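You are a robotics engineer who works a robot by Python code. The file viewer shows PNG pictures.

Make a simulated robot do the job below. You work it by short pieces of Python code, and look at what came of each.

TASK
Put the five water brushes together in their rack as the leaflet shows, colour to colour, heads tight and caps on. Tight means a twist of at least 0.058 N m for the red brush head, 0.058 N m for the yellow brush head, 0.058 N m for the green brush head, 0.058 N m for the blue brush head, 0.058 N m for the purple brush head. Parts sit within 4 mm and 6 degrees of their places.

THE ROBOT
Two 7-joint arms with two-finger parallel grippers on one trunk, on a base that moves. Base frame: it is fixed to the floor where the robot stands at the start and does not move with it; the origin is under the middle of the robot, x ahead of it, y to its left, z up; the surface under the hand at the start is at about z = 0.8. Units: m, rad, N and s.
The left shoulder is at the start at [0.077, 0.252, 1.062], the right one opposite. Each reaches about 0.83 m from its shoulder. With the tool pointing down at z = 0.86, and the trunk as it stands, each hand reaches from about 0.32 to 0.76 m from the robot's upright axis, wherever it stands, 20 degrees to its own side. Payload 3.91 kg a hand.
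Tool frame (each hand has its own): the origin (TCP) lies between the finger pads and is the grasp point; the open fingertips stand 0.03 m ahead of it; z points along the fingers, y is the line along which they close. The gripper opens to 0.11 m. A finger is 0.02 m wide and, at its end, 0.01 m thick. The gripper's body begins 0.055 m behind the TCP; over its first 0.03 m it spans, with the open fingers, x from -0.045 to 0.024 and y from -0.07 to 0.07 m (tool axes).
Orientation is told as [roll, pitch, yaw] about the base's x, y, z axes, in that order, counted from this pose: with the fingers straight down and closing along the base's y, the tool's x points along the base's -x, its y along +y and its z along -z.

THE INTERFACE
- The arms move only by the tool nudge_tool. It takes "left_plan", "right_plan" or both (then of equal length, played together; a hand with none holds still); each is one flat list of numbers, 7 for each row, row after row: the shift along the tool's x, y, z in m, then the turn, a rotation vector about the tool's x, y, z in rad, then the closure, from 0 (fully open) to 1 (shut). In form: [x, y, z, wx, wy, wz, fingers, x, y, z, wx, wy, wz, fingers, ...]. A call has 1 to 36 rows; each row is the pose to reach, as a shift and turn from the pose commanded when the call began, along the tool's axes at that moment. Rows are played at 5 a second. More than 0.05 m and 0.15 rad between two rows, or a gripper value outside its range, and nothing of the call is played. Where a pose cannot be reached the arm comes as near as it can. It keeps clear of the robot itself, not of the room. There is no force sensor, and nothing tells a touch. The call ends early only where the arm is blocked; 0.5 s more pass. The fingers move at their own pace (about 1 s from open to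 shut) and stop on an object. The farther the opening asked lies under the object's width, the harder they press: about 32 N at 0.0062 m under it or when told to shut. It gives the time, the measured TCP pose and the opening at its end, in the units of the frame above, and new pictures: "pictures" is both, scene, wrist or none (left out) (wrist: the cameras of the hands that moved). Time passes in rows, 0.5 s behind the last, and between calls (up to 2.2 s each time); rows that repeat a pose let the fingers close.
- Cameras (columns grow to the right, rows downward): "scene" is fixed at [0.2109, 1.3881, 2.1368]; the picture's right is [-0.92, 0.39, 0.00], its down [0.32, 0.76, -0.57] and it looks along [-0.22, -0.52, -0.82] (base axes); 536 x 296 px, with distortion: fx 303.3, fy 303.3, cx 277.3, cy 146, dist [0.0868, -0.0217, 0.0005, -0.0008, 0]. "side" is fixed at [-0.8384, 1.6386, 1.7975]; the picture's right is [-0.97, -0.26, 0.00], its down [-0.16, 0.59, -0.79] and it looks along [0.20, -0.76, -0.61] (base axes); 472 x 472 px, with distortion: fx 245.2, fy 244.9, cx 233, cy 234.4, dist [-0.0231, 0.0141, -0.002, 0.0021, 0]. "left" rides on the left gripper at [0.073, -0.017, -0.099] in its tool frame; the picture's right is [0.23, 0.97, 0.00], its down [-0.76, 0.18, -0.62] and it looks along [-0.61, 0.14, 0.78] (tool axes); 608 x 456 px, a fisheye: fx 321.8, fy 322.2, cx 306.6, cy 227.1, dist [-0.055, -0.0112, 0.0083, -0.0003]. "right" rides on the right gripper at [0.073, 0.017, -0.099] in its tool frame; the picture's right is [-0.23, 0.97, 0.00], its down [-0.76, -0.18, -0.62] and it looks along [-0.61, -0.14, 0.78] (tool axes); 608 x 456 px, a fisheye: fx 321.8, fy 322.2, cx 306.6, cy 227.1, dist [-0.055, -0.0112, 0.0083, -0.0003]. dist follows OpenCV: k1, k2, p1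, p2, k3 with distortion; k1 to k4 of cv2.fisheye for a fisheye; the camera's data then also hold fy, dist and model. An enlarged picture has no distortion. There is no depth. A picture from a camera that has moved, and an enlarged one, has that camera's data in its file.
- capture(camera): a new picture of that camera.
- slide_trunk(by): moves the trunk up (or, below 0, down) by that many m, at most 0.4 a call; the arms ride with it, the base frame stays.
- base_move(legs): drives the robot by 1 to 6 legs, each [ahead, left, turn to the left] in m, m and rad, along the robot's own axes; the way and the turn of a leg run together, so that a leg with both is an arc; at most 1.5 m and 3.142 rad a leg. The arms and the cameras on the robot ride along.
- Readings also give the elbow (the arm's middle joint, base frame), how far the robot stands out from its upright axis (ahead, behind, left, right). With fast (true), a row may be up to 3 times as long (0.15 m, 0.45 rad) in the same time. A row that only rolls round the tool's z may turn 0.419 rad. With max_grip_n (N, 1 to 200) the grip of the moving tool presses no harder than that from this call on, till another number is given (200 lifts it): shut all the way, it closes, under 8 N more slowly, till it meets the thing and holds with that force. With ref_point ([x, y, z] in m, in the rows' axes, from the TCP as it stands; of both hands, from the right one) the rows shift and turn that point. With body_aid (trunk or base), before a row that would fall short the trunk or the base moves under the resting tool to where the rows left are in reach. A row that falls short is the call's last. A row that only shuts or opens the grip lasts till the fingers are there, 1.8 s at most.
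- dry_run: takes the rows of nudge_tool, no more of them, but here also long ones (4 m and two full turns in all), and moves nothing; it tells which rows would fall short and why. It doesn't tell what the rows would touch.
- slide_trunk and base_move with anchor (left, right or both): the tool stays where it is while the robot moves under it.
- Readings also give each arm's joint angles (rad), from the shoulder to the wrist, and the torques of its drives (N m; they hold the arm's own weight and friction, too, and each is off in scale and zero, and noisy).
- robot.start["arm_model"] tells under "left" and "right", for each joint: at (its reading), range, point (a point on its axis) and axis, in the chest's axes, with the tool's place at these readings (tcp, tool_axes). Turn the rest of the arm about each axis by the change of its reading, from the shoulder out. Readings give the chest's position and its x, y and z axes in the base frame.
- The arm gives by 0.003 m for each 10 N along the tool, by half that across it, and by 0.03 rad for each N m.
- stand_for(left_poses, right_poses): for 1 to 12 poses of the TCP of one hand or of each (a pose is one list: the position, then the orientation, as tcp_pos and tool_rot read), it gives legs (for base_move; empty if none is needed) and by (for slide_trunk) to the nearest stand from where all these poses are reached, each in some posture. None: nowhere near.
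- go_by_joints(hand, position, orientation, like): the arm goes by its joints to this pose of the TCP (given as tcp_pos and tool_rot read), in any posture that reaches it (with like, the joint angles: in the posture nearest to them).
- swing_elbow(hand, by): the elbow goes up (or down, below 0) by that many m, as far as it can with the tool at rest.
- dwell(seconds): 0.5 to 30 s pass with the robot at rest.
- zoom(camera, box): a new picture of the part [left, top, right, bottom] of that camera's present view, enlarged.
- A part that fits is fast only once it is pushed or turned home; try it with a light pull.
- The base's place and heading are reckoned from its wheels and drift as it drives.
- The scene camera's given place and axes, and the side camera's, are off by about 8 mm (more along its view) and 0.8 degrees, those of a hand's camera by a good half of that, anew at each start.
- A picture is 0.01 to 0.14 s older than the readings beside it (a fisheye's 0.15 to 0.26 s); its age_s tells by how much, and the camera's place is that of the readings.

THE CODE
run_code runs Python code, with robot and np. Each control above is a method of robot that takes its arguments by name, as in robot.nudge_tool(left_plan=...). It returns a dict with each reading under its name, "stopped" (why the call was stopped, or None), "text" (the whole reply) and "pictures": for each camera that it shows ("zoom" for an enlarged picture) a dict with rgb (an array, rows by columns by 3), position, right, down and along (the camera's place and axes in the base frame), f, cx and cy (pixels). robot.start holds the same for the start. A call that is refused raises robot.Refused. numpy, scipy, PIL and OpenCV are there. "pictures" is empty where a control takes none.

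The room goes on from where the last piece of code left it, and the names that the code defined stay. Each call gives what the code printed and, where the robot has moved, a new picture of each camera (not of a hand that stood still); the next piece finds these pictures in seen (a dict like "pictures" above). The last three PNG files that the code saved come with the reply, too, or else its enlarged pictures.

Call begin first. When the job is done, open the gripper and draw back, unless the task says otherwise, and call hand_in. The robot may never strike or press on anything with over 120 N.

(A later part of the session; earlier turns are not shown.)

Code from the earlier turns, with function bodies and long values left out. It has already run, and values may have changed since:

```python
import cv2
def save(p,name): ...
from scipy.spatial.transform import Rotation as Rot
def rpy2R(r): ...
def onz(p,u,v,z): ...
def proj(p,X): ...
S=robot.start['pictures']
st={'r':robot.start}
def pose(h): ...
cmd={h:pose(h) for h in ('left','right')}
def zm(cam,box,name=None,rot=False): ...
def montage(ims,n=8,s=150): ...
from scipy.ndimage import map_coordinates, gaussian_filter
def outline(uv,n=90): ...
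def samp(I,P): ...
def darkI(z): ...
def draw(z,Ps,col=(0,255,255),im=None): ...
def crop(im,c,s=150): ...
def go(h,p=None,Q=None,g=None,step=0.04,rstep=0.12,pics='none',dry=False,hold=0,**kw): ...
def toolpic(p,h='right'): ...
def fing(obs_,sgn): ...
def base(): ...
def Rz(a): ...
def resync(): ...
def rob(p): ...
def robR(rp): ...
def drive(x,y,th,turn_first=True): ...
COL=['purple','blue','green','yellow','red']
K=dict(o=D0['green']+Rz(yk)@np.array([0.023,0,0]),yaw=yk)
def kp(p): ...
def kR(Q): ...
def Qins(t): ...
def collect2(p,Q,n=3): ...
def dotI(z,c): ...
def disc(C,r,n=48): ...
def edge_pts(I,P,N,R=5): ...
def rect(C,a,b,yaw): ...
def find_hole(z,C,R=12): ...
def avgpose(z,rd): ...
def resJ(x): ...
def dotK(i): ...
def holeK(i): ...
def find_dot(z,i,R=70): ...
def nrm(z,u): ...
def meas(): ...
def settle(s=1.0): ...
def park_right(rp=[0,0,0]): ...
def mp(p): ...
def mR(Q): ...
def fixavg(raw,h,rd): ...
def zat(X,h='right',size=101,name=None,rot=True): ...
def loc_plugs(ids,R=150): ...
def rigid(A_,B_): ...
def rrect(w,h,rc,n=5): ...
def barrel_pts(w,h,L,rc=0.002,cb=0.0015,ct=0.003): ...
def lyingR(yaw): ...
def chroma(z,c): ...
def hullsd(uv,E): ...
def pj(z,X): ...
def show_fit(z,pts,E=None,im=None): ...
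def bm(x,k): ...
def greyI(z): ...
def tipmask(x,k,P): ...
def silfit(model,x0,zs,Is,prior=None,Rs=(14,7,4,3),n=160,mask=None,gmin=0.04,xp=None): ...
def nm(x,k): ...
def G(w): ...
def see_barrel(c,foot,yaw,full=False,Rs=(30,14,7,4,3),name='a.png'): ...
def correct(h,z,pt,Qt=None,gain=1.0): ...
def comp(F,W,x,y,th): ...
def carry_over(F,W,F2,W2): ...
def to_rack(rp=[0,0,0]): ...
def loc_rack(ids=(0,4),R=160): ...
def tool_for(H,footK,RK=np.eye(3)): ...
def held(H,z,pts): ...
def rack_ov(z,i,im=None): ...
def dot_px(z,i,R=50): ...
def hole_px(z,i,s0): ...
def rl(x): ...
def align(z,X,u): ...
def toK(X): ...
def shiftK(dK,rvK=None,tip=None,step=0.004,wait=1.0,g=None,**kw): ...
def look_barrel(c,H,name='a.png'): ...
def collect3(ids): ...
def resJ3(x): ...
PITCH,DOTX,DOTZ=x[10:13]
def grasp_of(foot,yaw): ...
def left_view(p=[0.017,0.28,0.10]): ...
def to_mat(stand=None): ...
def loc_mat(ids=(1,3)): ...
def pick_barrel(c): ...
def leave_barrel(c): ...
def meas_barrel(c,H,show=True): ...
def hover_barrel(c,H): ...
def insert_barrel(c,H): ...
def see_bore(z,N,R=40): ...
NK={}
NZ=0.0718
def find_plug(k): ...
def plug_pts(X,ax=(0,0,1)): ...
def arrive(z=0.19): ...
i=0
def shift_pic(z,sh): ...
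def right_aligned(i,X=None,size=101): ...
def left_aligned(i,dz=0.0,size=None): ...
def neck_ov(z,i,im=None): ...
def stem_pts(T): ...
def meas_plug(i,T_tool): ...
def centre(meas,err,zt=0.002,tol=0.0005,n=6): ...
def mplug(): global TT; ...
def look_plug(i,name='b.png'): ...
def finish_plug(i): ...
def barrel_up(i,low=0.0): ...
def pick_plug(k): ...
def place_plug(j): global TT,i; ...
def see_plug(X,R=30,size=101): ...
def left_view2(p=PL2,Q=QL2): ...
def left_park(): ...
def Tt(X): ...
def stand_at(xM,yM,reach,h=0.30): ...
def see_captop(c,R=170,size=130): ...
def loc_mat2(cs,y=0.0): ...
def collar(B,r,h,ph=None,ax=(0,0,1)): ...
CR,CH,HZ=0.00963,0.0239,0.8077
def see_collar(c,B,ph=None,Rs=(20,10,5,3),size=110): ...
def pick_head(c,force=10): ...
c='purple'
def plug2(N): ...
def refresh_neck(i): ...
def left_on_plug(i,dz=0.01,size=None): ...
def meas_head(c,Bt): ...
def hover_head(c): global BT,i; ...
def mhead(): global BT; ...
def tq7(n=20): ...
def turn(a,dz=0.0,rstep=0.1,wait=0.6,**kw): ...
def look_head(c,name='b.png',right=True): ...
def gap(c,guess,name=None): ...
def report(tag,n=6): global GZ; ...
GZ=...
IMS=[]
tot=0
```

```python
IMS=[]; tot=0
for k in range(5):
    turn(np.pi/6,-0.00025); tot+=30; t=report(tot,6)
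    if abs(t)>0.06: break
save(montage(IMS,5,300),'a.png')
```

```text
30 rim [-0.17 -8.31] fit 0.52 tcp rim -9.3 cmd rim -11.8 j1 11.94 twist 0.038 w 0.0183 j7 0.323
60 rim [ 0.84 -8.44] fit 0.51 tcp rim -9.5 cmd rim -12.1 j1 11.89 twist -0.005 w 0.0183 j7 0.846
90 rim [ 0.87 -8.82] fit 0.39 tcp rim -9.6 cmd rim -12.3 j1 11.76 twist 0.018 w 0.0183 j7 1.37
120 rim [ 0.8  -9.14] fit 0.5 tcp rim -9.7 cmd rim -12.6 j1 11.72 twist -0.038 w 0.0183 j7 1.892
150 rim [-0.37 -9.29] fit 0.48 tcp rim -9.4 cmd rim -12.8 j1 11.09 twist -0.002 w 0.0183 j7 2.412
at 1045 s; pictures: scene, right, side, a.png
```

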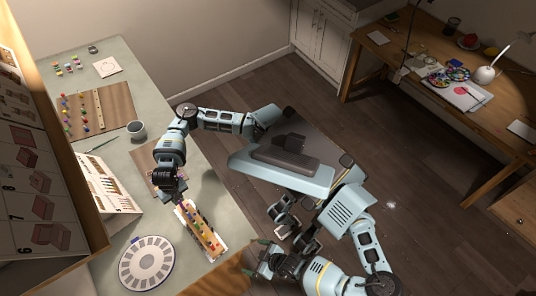

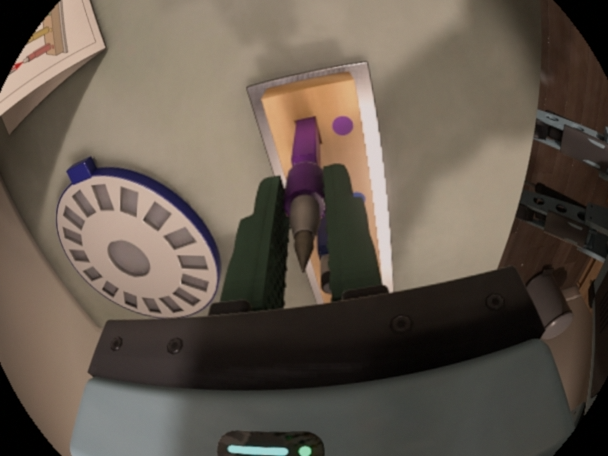

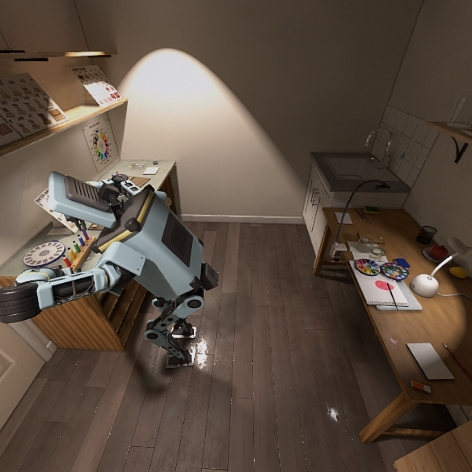

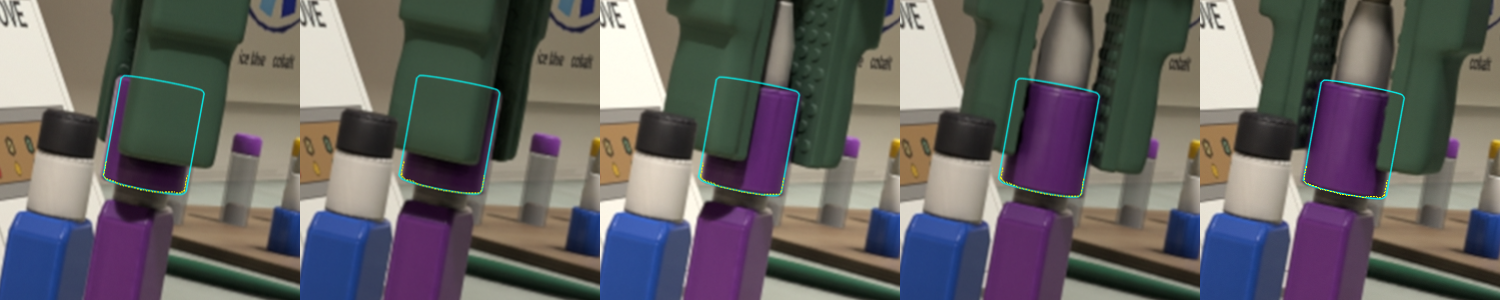

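```python
def regrip(back,force,lift=0.0):
    if lift: shiftK([0,0,lift],wait=0.5)
    go('right',g=G(0.029)); settle(0.5); turn(-back,rstep=0.35,wait=0.8)
    go('right',g=1.0,max_grip_n=force); settle(1.0); print('regrip w',st['r']['right_grip_width'],'j7',st['r']['right_joint angles'][6])
regrip(np.radians(270),7,0.003)
IMS=[]
for k in range(9):
    turn(np.pi/6,-0.00025); tot+=30; t=report(tot,6)
    if abs(t)>0.045: break
save(montage(IMS,5,300),'a.png')
```

```text
regrip w 0.0188 j7 -2.293
180 rim [ 0.56 -9.33] fit 0.62 tcp rim -7.0 cmd rim -10.1 j1 13.93 twist -0.017 w 0.0188 j7 -1.775
210 rim [ 0.56 -9.57] fit 0.61 tcp rim -7.7 cmd rim -10.3 j1 13.58 twist -0.003 w 0.0188 j7 -1.244
240 rim [-0.51 -9.69] fit 0.55 tcp rim -8.3 cmd rim -10.6 j1 13.47 twist -0.025 w 0.0188 j7 -0.723
270 rim [-0.16 -9.81] fit 0.6 tcp rim -9.0 cmd rim -10.8 j1 11.86 twist -0.005 w 0.0188 j7 -0.195
300 rim [-0.27 -9.53] fit 0.6 tcp rim -8.4 cmd rim -11.1 j1 12.79 twist -0.007 w 0.0188 j7 0.333
330 rim [ 0.68 -9.67] fit 0.56 tcp rim -8.4 cmd rim -11.3 j1 13.22 twist 0.01 w 0.0188 j7 0.85
360 rim [  0.71 -10.01] fit 0.61 tcp rim -8.6 cmd rim -11.6 j1 13.65 twist 0.025 w 0.0188 j7 1.377
390 rim [  0.77 -10.28] fit 0.63 tcp rim -9.2 cmd rim -11.8 j1 14.14 twist 0.023 w 0.0188 j7 1.901
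420 rim [ -0.37 -10.35] fit 0.5 tcp rim -9.6 cmd rim -12.1 j1 12.38 twist 0.02 w 0.0188 j7 2.424
at 1101 s; pictures: scene, side, a.png
```

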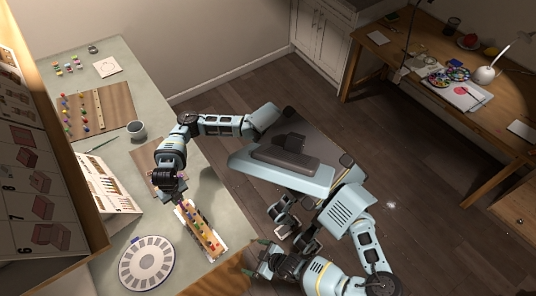

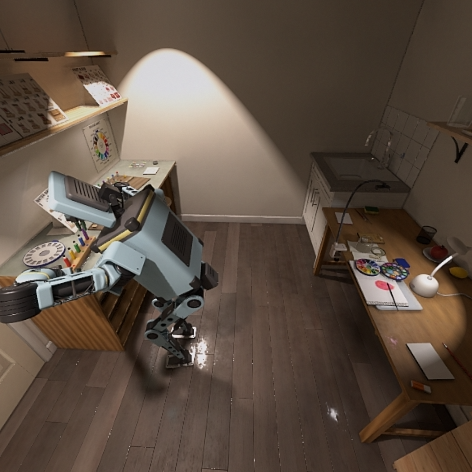

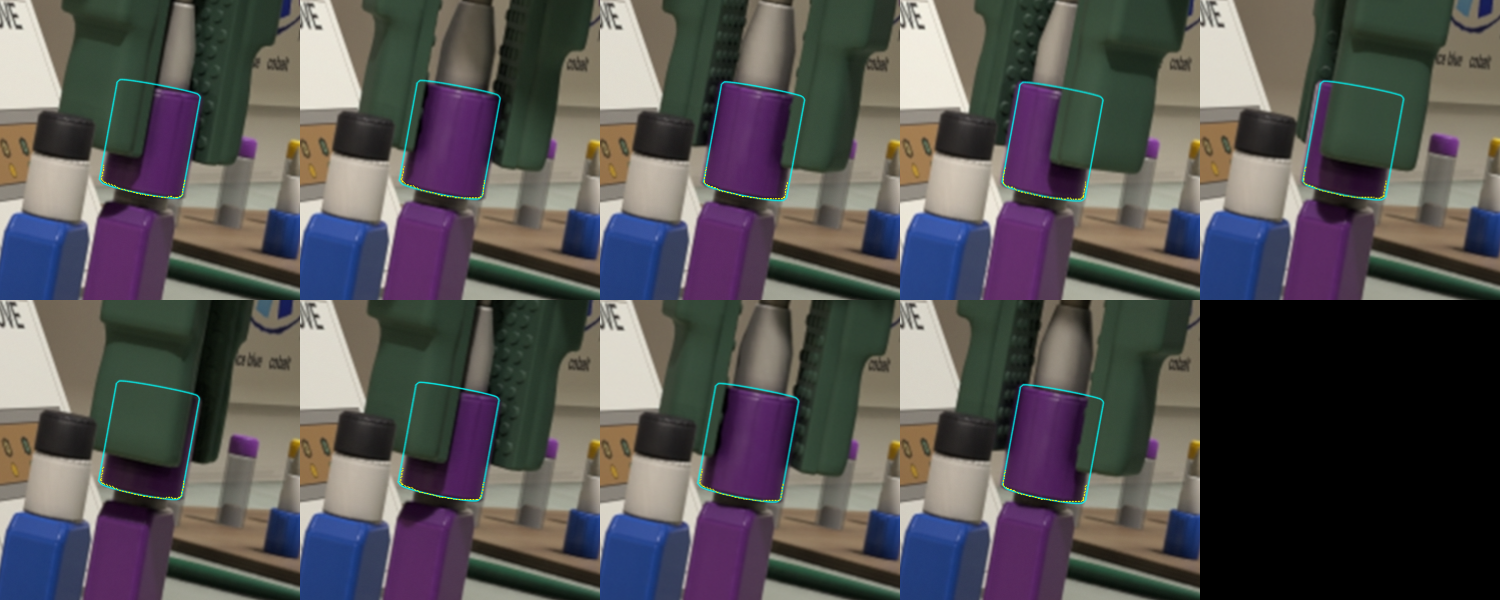

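```python
regrip(np.radians(270),7,0.001)
IMS=[]
for k in range(9):
    turn(np.pi/6,-0.000125); tot+=30; t=report(tot,6)
    if abs(t)>0.045: break
save(montage(IMS,5,300),'a.png')
```

```text
regrip w 0.0181 j7 -2.293
450 rim [  0.75 -10.39] fit 0.54 tcp rim -8.6 cmd rim -11.2 j1 14.15 twist 0.01 w 0.0181 j7 -1.77
480 rim [  0.55 -10.6 ] fit 0.56 tcp rim -8.7 cmd rim -11.3 j1 12.55 twist -0.008 w 0.0181 j7 -1.239
510 rim [ -0.35 -10.62] fit 0.54 tcp rim -8.7 cmd rim -11.5 j1 13.78 twist -0.018 w 0.0181 j7 -0.723
540 rim [  1.96 -10.84] fit 0.44 tcp rim -9.0 cmd rim -11.6 j1 13.65 twist 0.028 w 0.0181 j7 -0.201
570 rim [  2.1  -10.77] fit 0.48 tcp rim -10.0 cmd rim -11.7 j1 13.6 twist 0.022 w 0.0181 j7 0.323
600 rim [  0.76 -10.75] fit 0.76 tcp rim -8.5 cmd rim -11.8 j1 13.41 twist 0.032 w 0.0181 j7 0.846
630 rim [  0.7  -11.02] fit 0.6 tcp rim -8.6 cmd rim -12.0 j1 14.1 twist 0.01 w 0.0181 j7 1.374
660 rim [  0.68 -11.18] fit 0.51 tcp rim -9.4 cmd rim -12.1 j1 13.81 twist -0.003 w 0.0181 j7 1.899
690 rim [ -0.31 -11.21] fit 0.76 tcp rim -10.0 cmd rim -12.2 j1 14.09 twist 0.01 w 0.0181 j7 2.419
at 1156 s; pictures: scene, side, a.png
```

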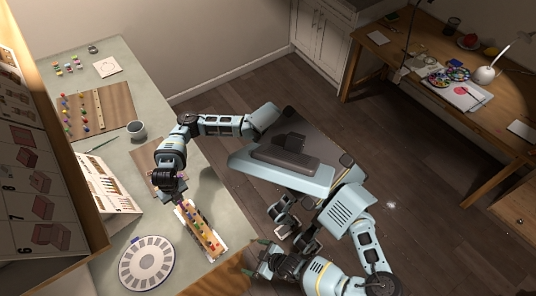

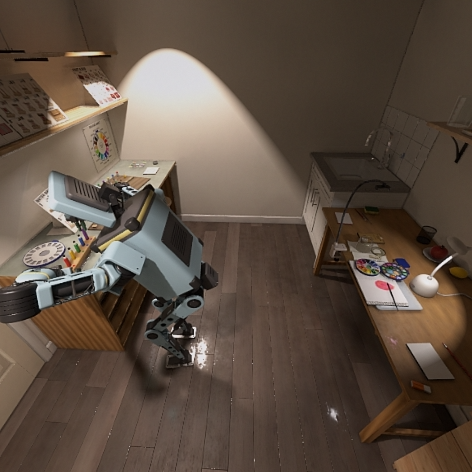

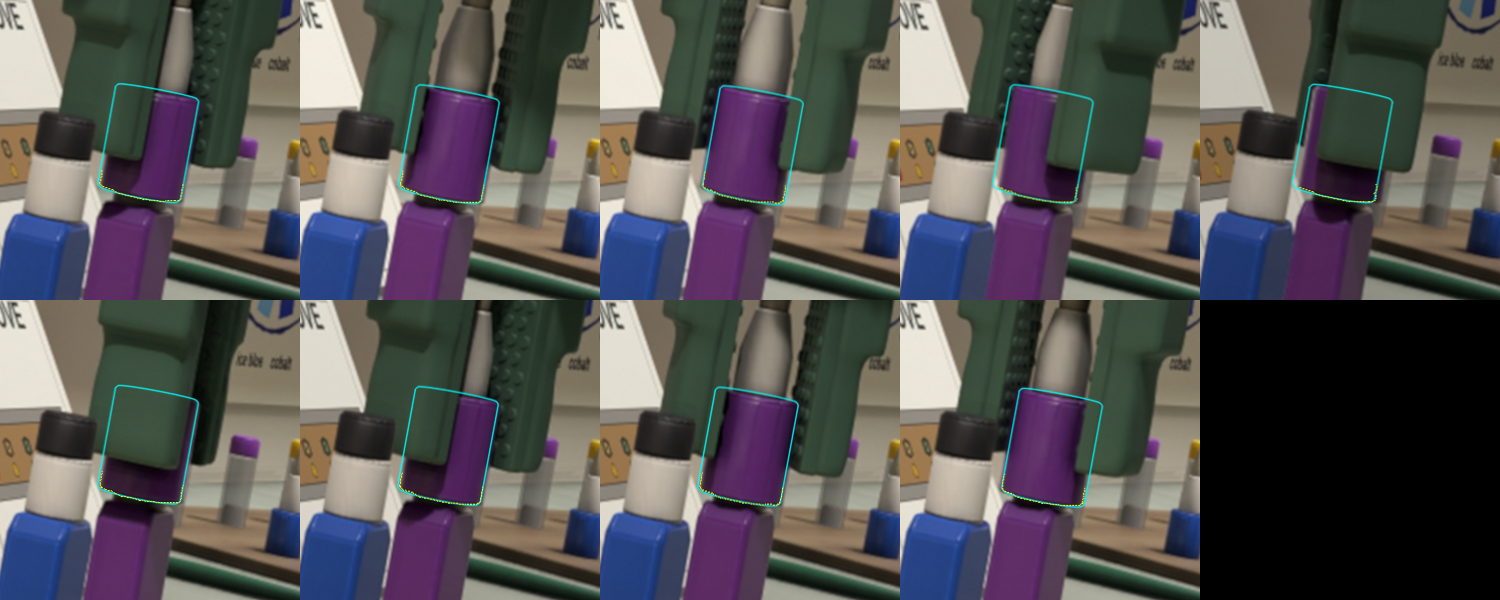

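```python
regrip(np.radians(270),7,0.0005)
IMS=[]
for k in range(9):
    turn(np.pi/6,-0.000125); tot+=30; t=report(tot,6)
    if abs(t)>0.045: break
save(montage(IMS,5,300),'a.png')
```

```text
regrip w 0.0188 j7 -2.295
720 rim [  0.51 -11.29] fit 0.44 tcp rim -10.0 cmd rim -11.8 j1 13.12 twist -0.002 w 0.0188 j7 -1.775
750 rim [  0.81 -11.37] fit 0.77 tcp rim -9.0 cmd rim -12.0 j1 13.47 twist 0.005 w 0.0188 j7 -1.253
780 rim [ -0.1 -11.3] fit 0.97 tcp rim -8.8 cmd rim -12.1 j1 13.91 twist 0.028 w 0.0188 j7 -0.723
810 rim [  0.83 -11.46] fit 0.73 tcp rim -9.1 cmd rim -12.2 j1 13.66 twist 0.027 w 0.0188 j7 -0.197
840 rim [  0.92 -11.24] fit 0.82 tcp rim -8.9 cmd rim -12.3 j1 13.42 twist 0.015 w 0.0188 j7 0.328
870 rim [  0.98 -11.2 ] fit 0.43 tcp rim -10.1 cmd rim -12.5 j1 13.76 twist 0.035 w 0.0188 j7 0.852
900 rim [  0.77 -11.67] fit 0.47 tcp rim -10.6 cmd rim -12.6 j1 13.84 twist 0.017 w 0.0188 j7 1.372
930 rim [  0.81 -13.38] fit 0.92 tcp rim -10.6 cmd rim -12.7 j1 13.64 twist -0.012 w 0.0188 j7 1.897
960 rim [ -1.09 -14.9 ] fit 0.73 tcp rim -10.4 cmd rim -12.8 j1 13.81 twist 0.017 w 0.0188 j7 2.421
at 1210 s; pictures: scene, side, a.png
```

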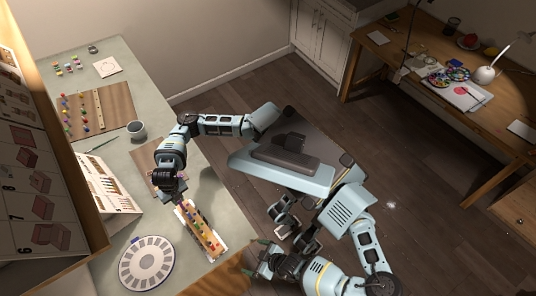

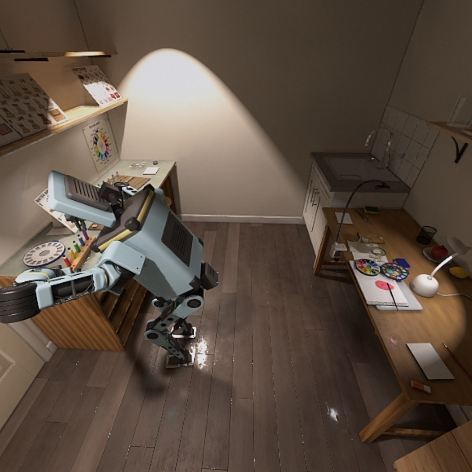

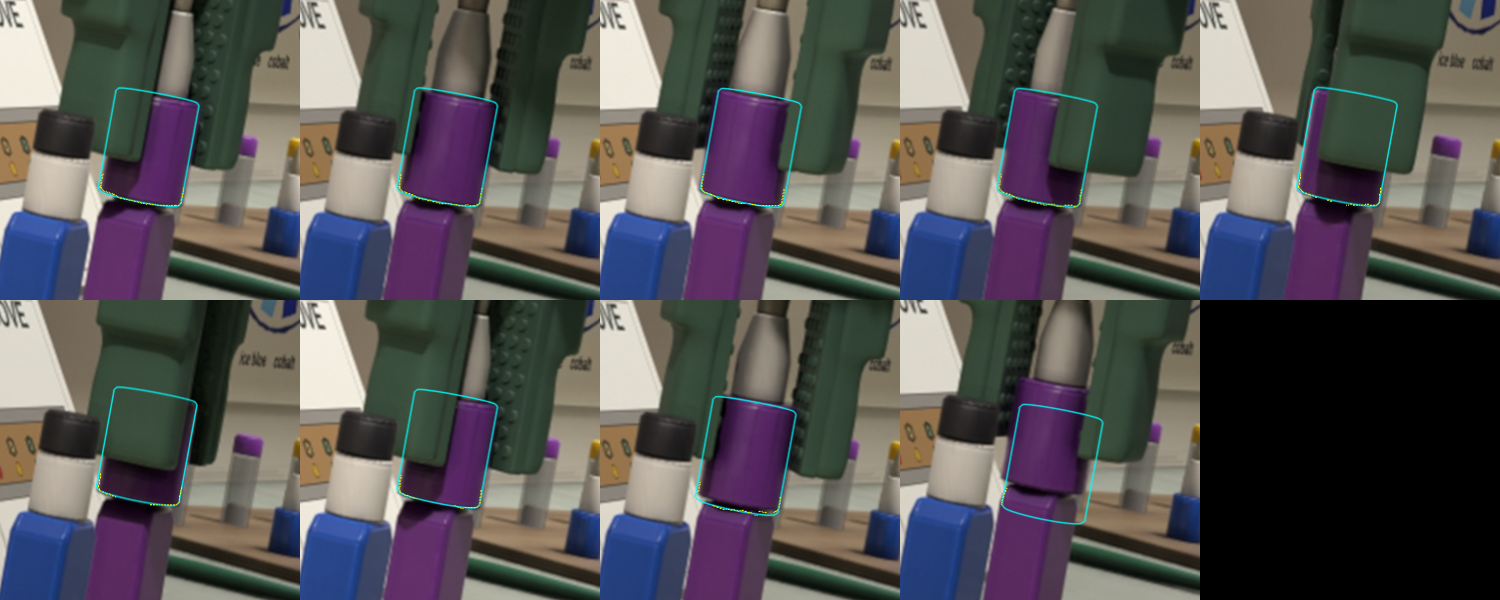

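```python
def handpic(name=None,size=101):
    p,Q=pose('right'); u,v=proj(toolpic(S['right']),np.array([0,0,0.03])); l,t=int(u-size/2),int(v-size/2)
    return fixavg(zm('right',[l,t,l+size,t+size],name,True),'right',pose('right'))
def sidepic(i,size=None):
    return zat(kp(NK[i]),'left',size=size or [54,54,56,62,74][i])
h0=handpic(); s0=sidepic(i); turn(np.radians(15)); tot+=15; v=tq7(16); print(v.mean(),st['r']['right_grip_width']); h1=handpic(); s1=sidepic(i)
save(np.hstack([h0['rgb'][::-1,::-1],h1['rgb'][::-1,::-1]]),'a.png'); save(np.hstack([s0['rgb'][::-1,::-1],s1['rgb'][::-1,::-1]]),'b.png')
```

```text
0.0037500000000000003 0.0188
at 1220 s; pictures: scene, right, side, a.png, b.png
```

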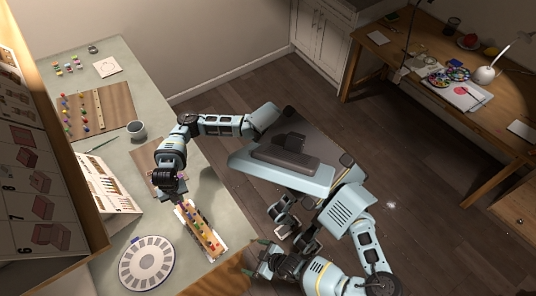

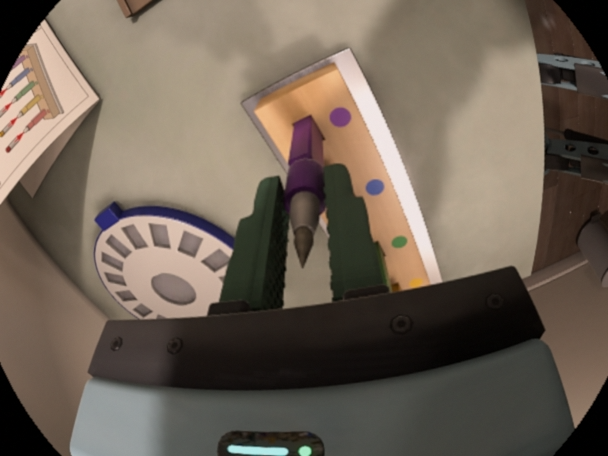

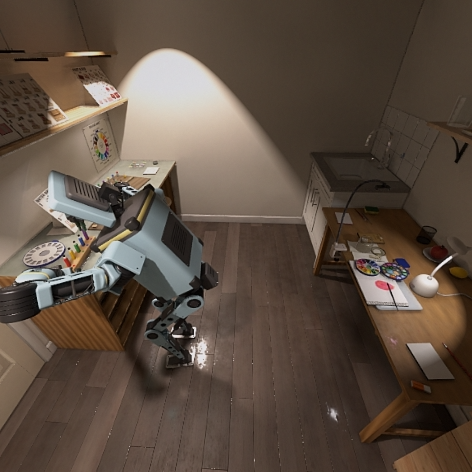

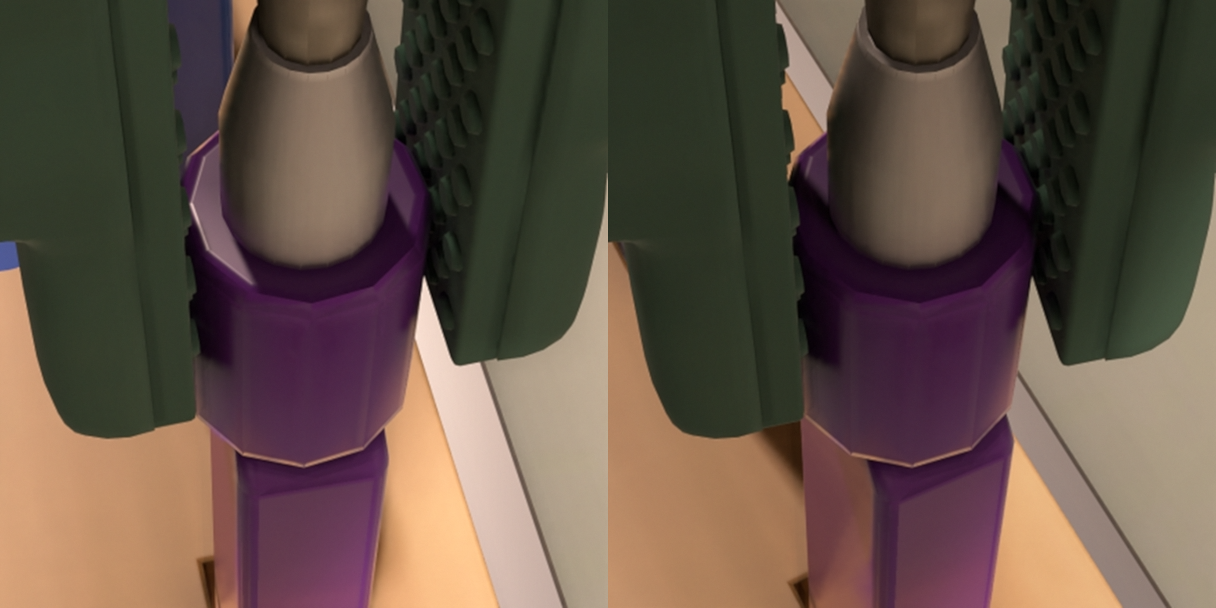

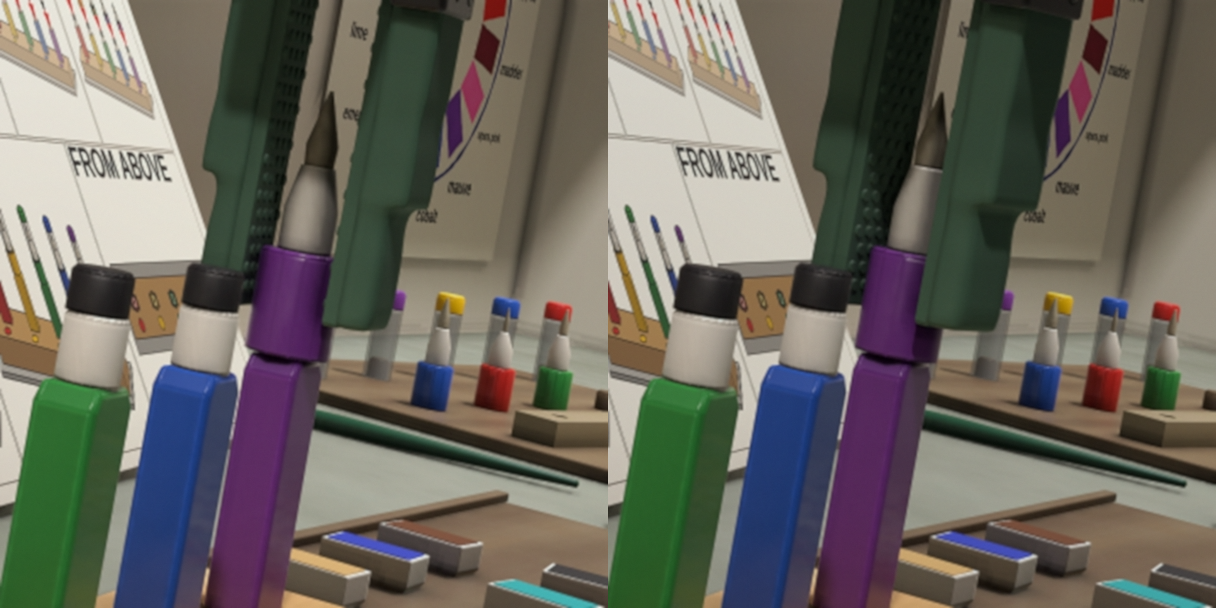

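```python
def phase(z):
    """facet phase of the collar in the tool frame, from its lower near rim"""
    zt=toolpic(z); I=darkI(z); 
    a=np.radians(np.arange(-50,50.1,1.0)); out=[]
    return zt
regrip(np.radians(300),7,0.0)
IMS=[]
for k in range(14):
    turn(np.radians(20),-0.00008); tot+=20; v=tq7(6); t=v.mean()
    if t>0.035: v=np.r_[v,tq7(10)]; t=v.mean()
    print(tot,round(t,3),len(v),st['r']['right_grip_width'],st['r']['right_joint angles'][6])
    if k%2==1 or t>0.04: IMS.append(np.vstack([crop(handpic()['rgb'],(304,304),400)[::-1,::-1],cv2.resize(crop(sidepic(i)['rgb'],(304,290),200),(400,400))[::-1,::-1]]))
    if t>0.04: break
save(cv2.resize(np.hstack(IMS[-5:]),None,fx=0.75,fy=0.75,interpolation=cv2.INTER_AREA),'a.png')
```

```text
regrip w 0.0189 j7 -2.553
995 0.035 6 0.0189 -2.206
1015 0.012 6 0.0189 -1.857
1035 0.023 6 0.0189 -1.51
1055 0.007 6 0.0189 -1.162
1075 0.028 6 0.0189 -0.813
1095 0.032 6 0.0189 -0.464
1115 0.008 6 0.019 -0.113
1135 0.053 16 0.019 0.237
at 1271 s; pictures: scene, right, side, a.png
```

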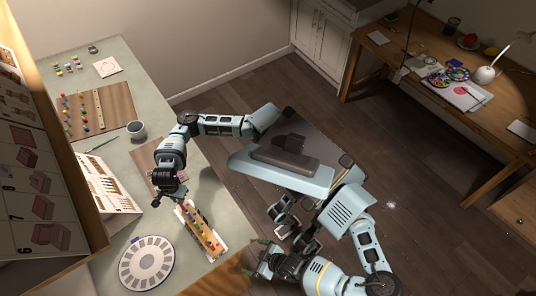

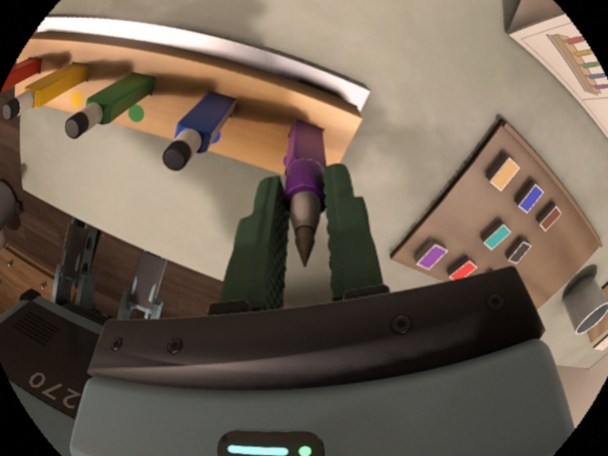

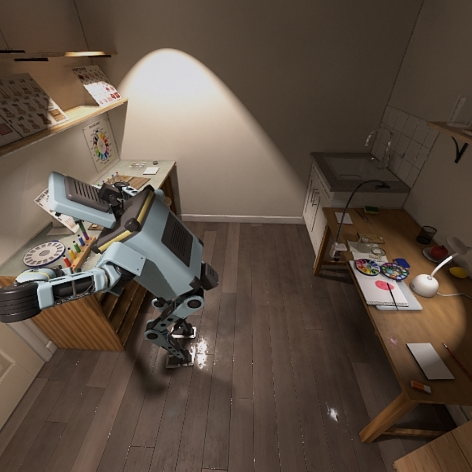

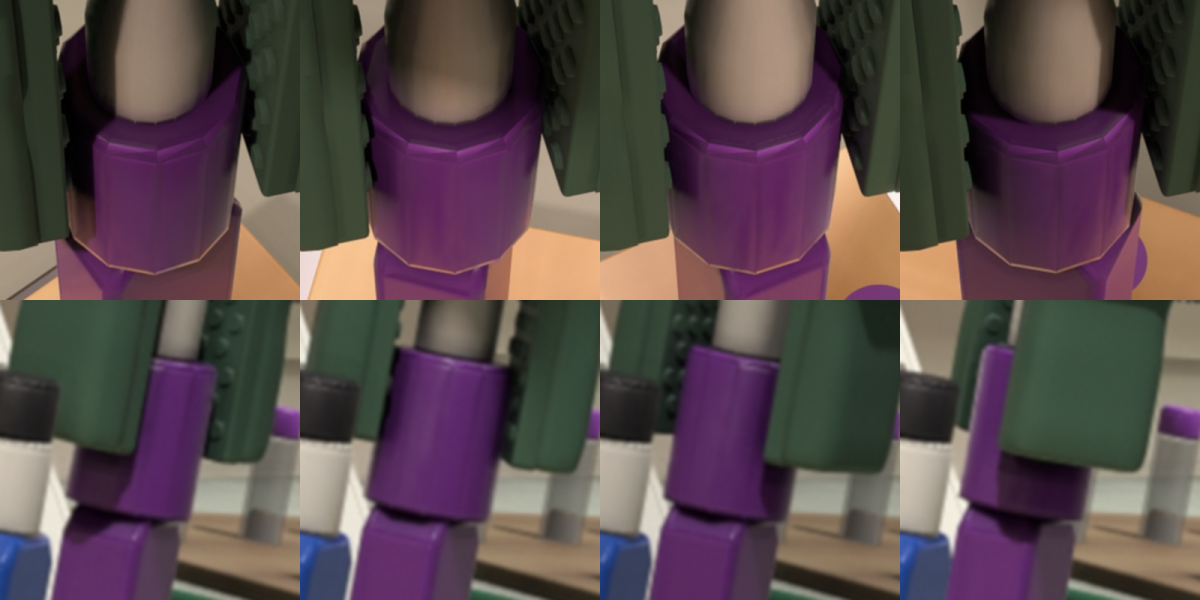

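```python
go('right',g=1.0,max_grip_n=11); v=tq7(20); print('firm',v.mean().round(3),st['r']['right_grip_width']); IMS=[crop(handpic()['rgb'],(304,304),400)[::-1,::-1]]
for k in range(5):
    turn(np.radians(4),0); tot+=4; v=tq7(20); t=v.mean()
    print(tot,round(t,3),'halves',v[:10].mean().round(3),v[10:].mean().round(3),st['r']['right_grip_width'],st['r']['right_joint angles'][6])
    IMS.append(crop(handpic()['rgb'],(304,304),400)[::-1,::-1])
    if t>0.088: break
save(montage(IMS,3,400),'a.png')
```

```text
firm 0.016 0.019
1139 0.035 halves 0.031 0.039 0.019 0.302
1143 0.064 halves 0.074 0.053 0.019 0.375
1147 0.053 halves 0.041 0.065 0.0189 0.45
1151 0.058 halves 0.041 0.074 0.0191 0.518
1155 0.045 halves 0.062 0.028 0.0191 0.588
at 1338 s; pictures: scene, right, side, a.png
```

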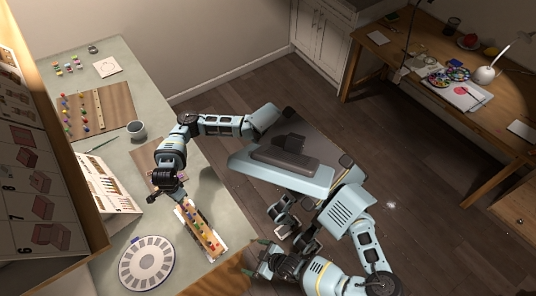

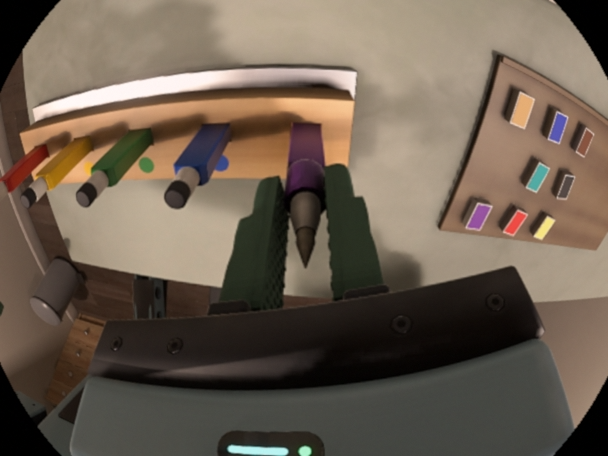

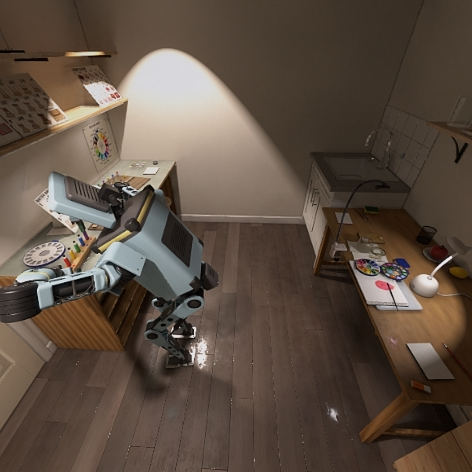

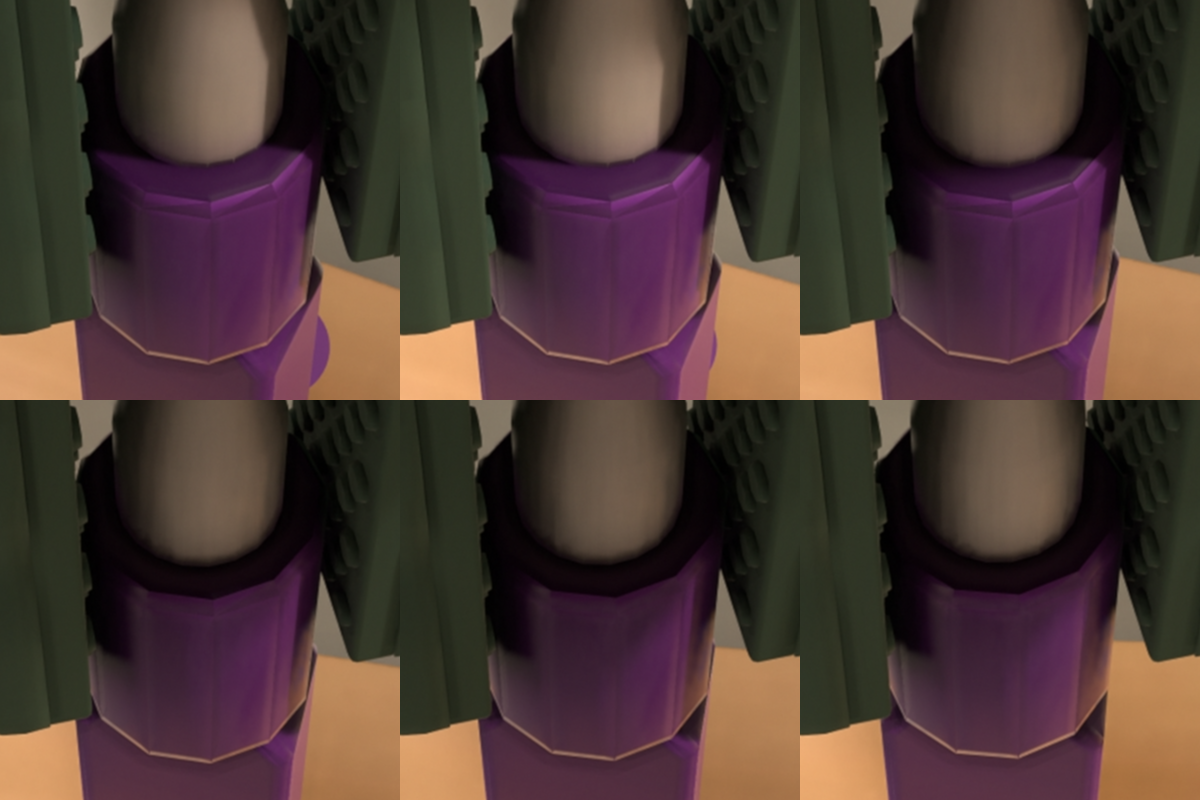

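```python
def rimphase(z,guess=None):
    """angle (deg) of the collar's corners against the fingers, by the bright line on its lower rim"""
    zt=toolpic(z); L=np.log(z['rgb'].astype(float).sum(2)+20); Rg=gaussian_filter(L,1.0)-gaussian_filter(L,3.5); best=(-9,)
    th=np.radians(np.arange(-42,42.1,1.5))+0.25
    for ph in np.radians(np.arange(0,30,0.5)):
        rr=(CR-0.0001)*np.cos(np.pi/12)/np.cos((th-ph)%(np.pi/6)-np.pi/12)
        uv=pj(zt,np.stack([rr*np.cos(th),rr*np.sin(th),np.full(len(th),0.0375)],1))
        g=np.stack(np.meshgrid(np.arange(-10,10.1,1),np.arange(-30,30.1,0.5)),-1).reshape(-1,2)
        sc=np.clip(samp(Rg,g[:,None]+uv),-0.15,0.15).mean(1)-0.00002*g[:,0]**2; k=np.argmax(sc)
        if sc[k]>best[0]: best=(sc[k],np.degrees(ph),g[k],uv+g[k])
    return best
def slipline():
    z=handpic(); b=rimphase(z); im=z['rgb'].copy()
    for e in b[3][::4]: im[int(round(e[1])),int(round(e[0]))]=(0,255,255)
    IMS.append(crop(im,(304,304),400)[::-1,::-1]); return round(b[1],1),round(b[0],3),b[2]
IMS=[]; print(slipline())
go('right',g=1.0,max_grip_n=20); v=tq7(10); print('firm',v.mean().round(3),st['r']['right_grip_width'],slipline())
for k in range(4):
    r=turn(np.radians(4),0,wait=0); tot+=4; v=tq7(20); t=v.mean()
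    print(tot,round(t,3),'first',r['right_joint torques'][6],'halves',v[:10].mean().round(3),v[10:].mean().round(3),st['r']['right_grip_width'],slipline())
    if t>0.088: break
save(montage(IMS,3,400),'a.png')
```

```text
(np.float64(3.5), np.float64(0.15), array([ -2. , -17.5]))
firm 0.05 0.0192 (np.float64(3.0), np.float64(0.15), array([ -2., -17.]))
1159 0.064 first 0.23 halves 0.078 0.05 0.0192 (np.float64(2.0), np.float64(0.15), array([ -2., -17.]))
1163 0.047 first 0.06 halves 0.043 0.05 0.0191 (np.float64(2.0), np.float64(0.15), array([ -1. , -16.5]))
1167 0.062 first 0.18 halves 0.065 0.059 0.0192 (np.float64(1.5), np.float64(0.15), array([ -1. , -16.5]))
1171 0.065 first 0.18 halves 0.065 0.065 0.0192 (np.float64(1.5), np.float64(0.15), array([  0., -16.]))
at 1387 s; pictures: scene, right, side, a.png
```

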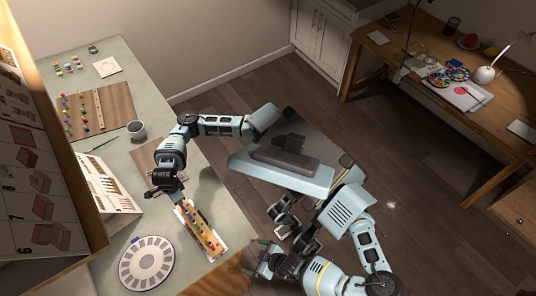

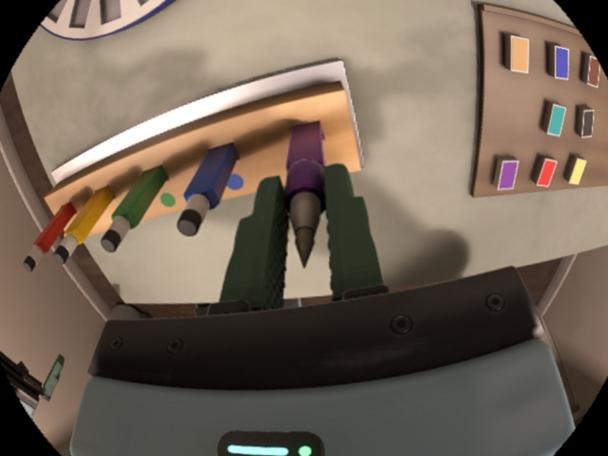

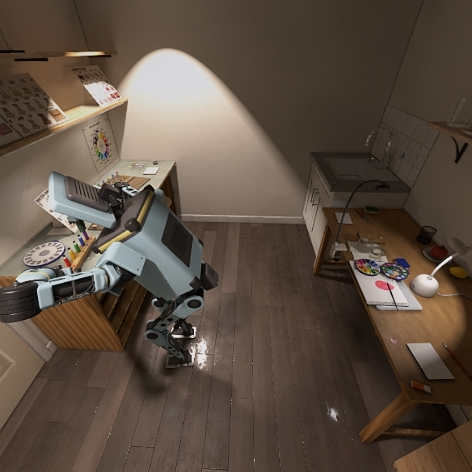

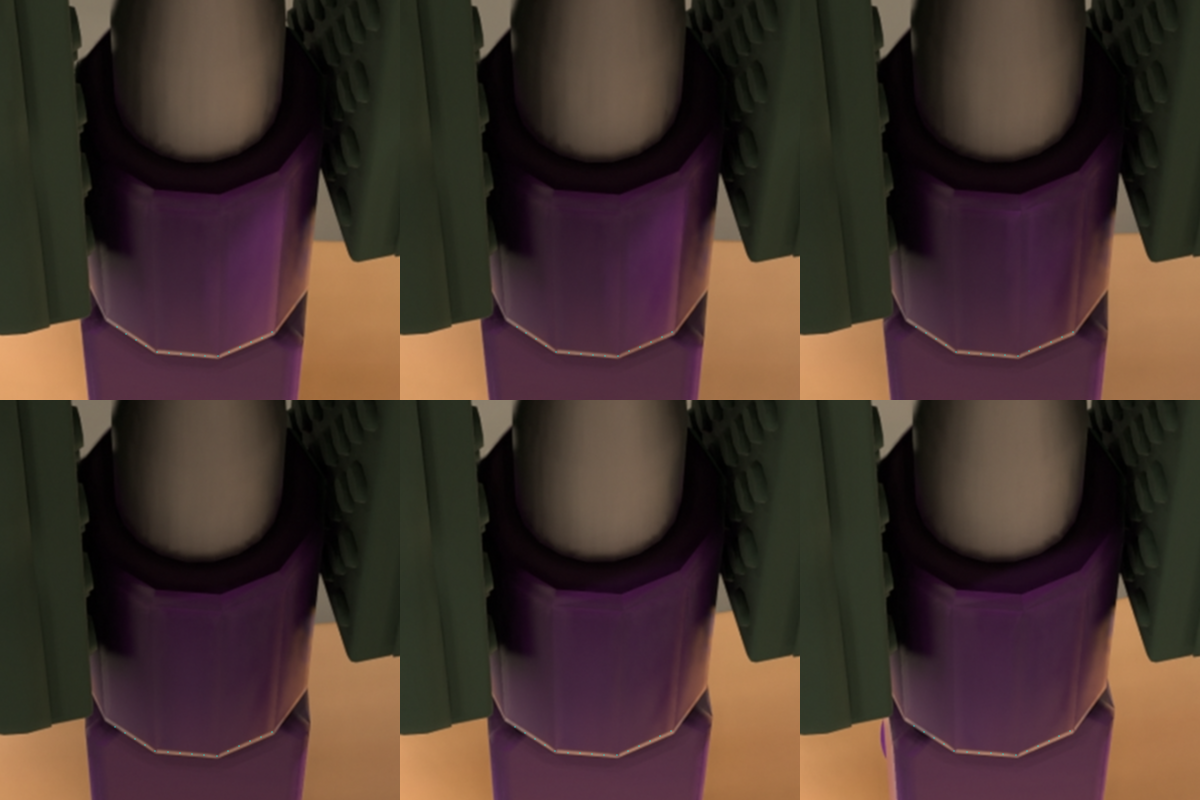

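```python
for j in (1,2):
    z=zat(kp(dotK(j)),size=110); u,sc,b=dot_px(z,j,R=120); print(j,round(sc,2),(toK(onz(z,*u,K['o'][2]+DOTZ))-dotK(j))*1000)
zl=zat(kp([0,0.02,0.04]),'left',size=130); im=None
for j in range(5): im=draw(zl,[pj(zl,disc(kp(dotK(j)),0.00685)),outline(pj(zl,barrel_up(j)[0]))[0]],im=im)
save(im[::-1,::-1].copy(),'a.png')
z=zat(kp(holeK(0)+[0,0,0.02]),size=110); save(draw(z,[pj(z,rect(kp(holeK(0)),0.0139,0.0199,K['yaw']))])[::-1,::-1].copy(),'b.png')
zm('scene',[160,185,250,275],'c.png'); print(st['r']['text'])
```

```text
1 0.79 [-0.4991 -1.0557  0.    ]
2 0.99 [-0.3885 -0.9007  0.    ]
t: 1386.8
left_tcp_pos: [0.2299, 1.0665, 0.9452]
left_tool_rot: [0.003, -0.872, -1.016]
left_grip_width: 0.1102
left_joint angles: [-0.239, 2.267, 0.611, 2.381, 1.496, -0.164, 0.237]
left_joint torques: [11.67, 4.05, 5.9, -1.51, 0.0, 0.7, 0.08]
left_elbow: [-0.0033, 1.4104, 1.222]
right_tcp_pos: [0.4007, 0.6794, 0.937]
right_tool_rot: [-0.003, -0.001, -2.984]
right_grip_width: 0.0192
right_joint angles: [2.033, 0.909, -1.314, 1.766, -1.583, 1.768, 0.867]
right_joint torques: [14.05, 0.04, 8.31, 0.1, 0.02, -0.04, 0.07]
right_elbow: [0.2181, 0.4391, 1.0663]
trunk travel left (down, up): [-0.345, 0.169]
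robot x, y, heading: [-0.1646, 0.8707, 0.175]
stands out: [0.623, 0.308, 0.573, 0.571]
chest position: [-0.1084, 0.885, 1.0876]
chest axes: [[0.8421, 0.1485, -0.5185], [-0.1736, 0.9848, 0.0001], [0.5106, 0.09, 0.8551]]
at 1387 s; pictures: a.png, b.png, c.png
```

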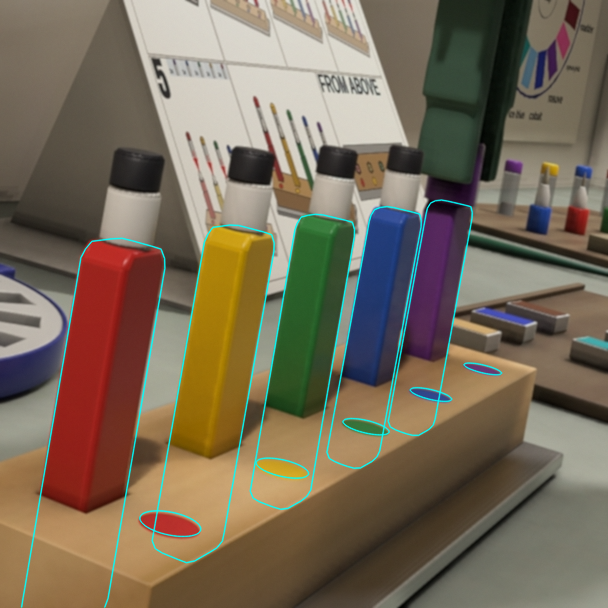

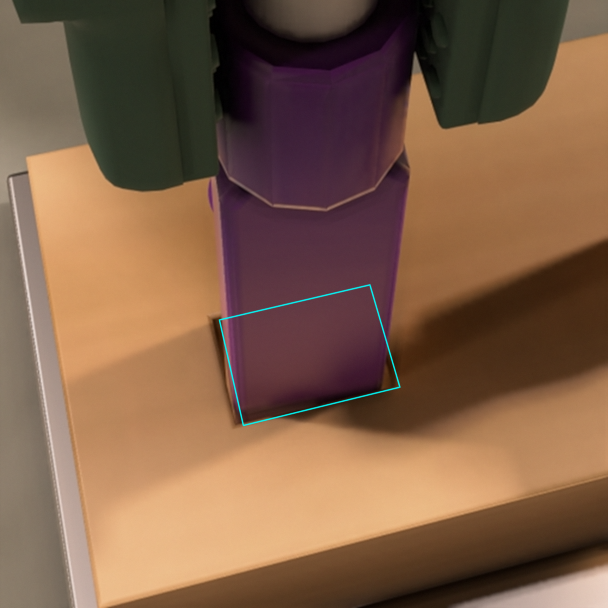

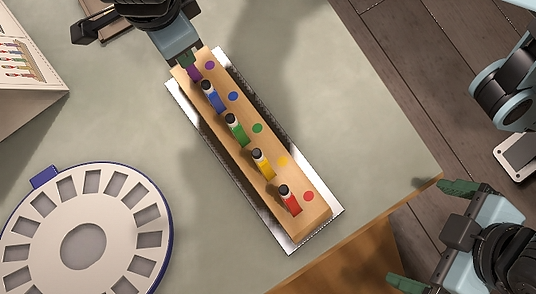

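```python
IMS=[]
for k in range(4):
    r=turn(np.radians(8),0,rstep=np.radians(1.0),wait=0); tot+=8; v=tq7(21); t=v[1:].mean()
    print(tot,round(t,3),'first',r['right_joint torques'][6],v[0],'halves',v[1:11].mean().round(3),v[11:].mean().round(3),st['r']['right_grip_width'],slipline())
    if t>0.085: break
s1=sidepic(i); save(s1['rgb'][::-1,::-1].copy(),'b.png')
```

```text
1179 0.077 first 0.15 0.03 halves 0.082 0.072 0.0192 (np.float64(0.5), np.float64(0.15), array([  0. , -14.5]))
1187 0.145 first 0.11 0.12 halves 0.144 0.146 0.0192 (np.float64(26.0), np.float64(0.15), array([  0. , -11.5]))
at 1412 s; pictures: scene, right, side, b.png
```

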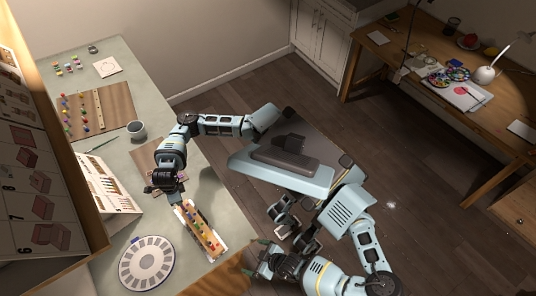

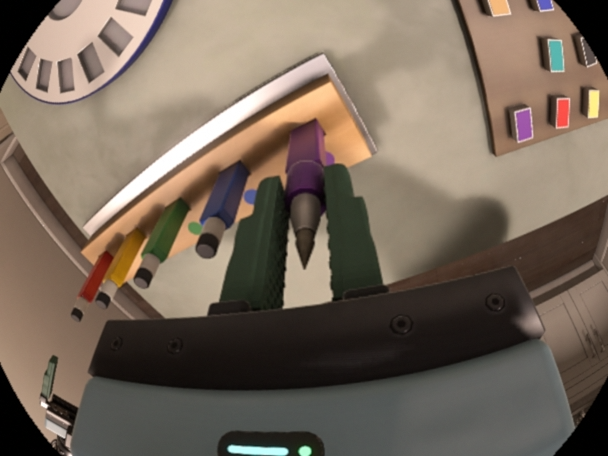

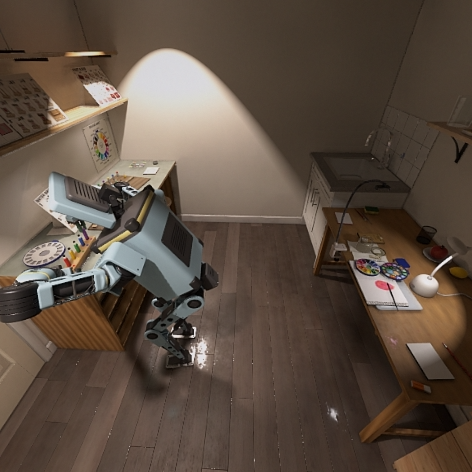

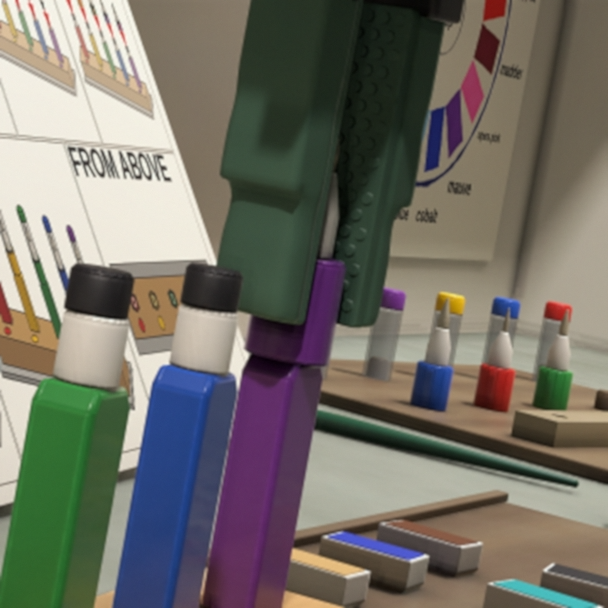

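```python
TW={'purple':0.145}
def leave_head(c):
    i=COL.index(c); go('right',g=G(0.030)); settle(0.6); shiftK([0,0,0.075],step=0.015,wait=0)
    j7=st['r']['right_joint angles'][6]; a=Rot.from_matrix(kR(rpy2R([0,0,0])).T@cmd['right'][1]).as_rotvec()[2]
    a+=2*np.pi*np.round((j7+2.3-a)/(2*np.pi)); turn(-a,rstep=0.35); 
    zl=zat(kp(NK[i]+[0,0,0.005]),'left',size=[60,60,66,76,90][i]); zr=zat(kp(NK[i]),size=101)
    save(np.hstack([zr['rgb'][::-1,::-1],zl['rgb'][::-1,::-1]]),'c.png'); print('j7',st['r']['right_joint angles'][6])
leave_head(c)
```

```text
j7 -2.293
at 1417 s; pictures: scene, right, side, c.png
```

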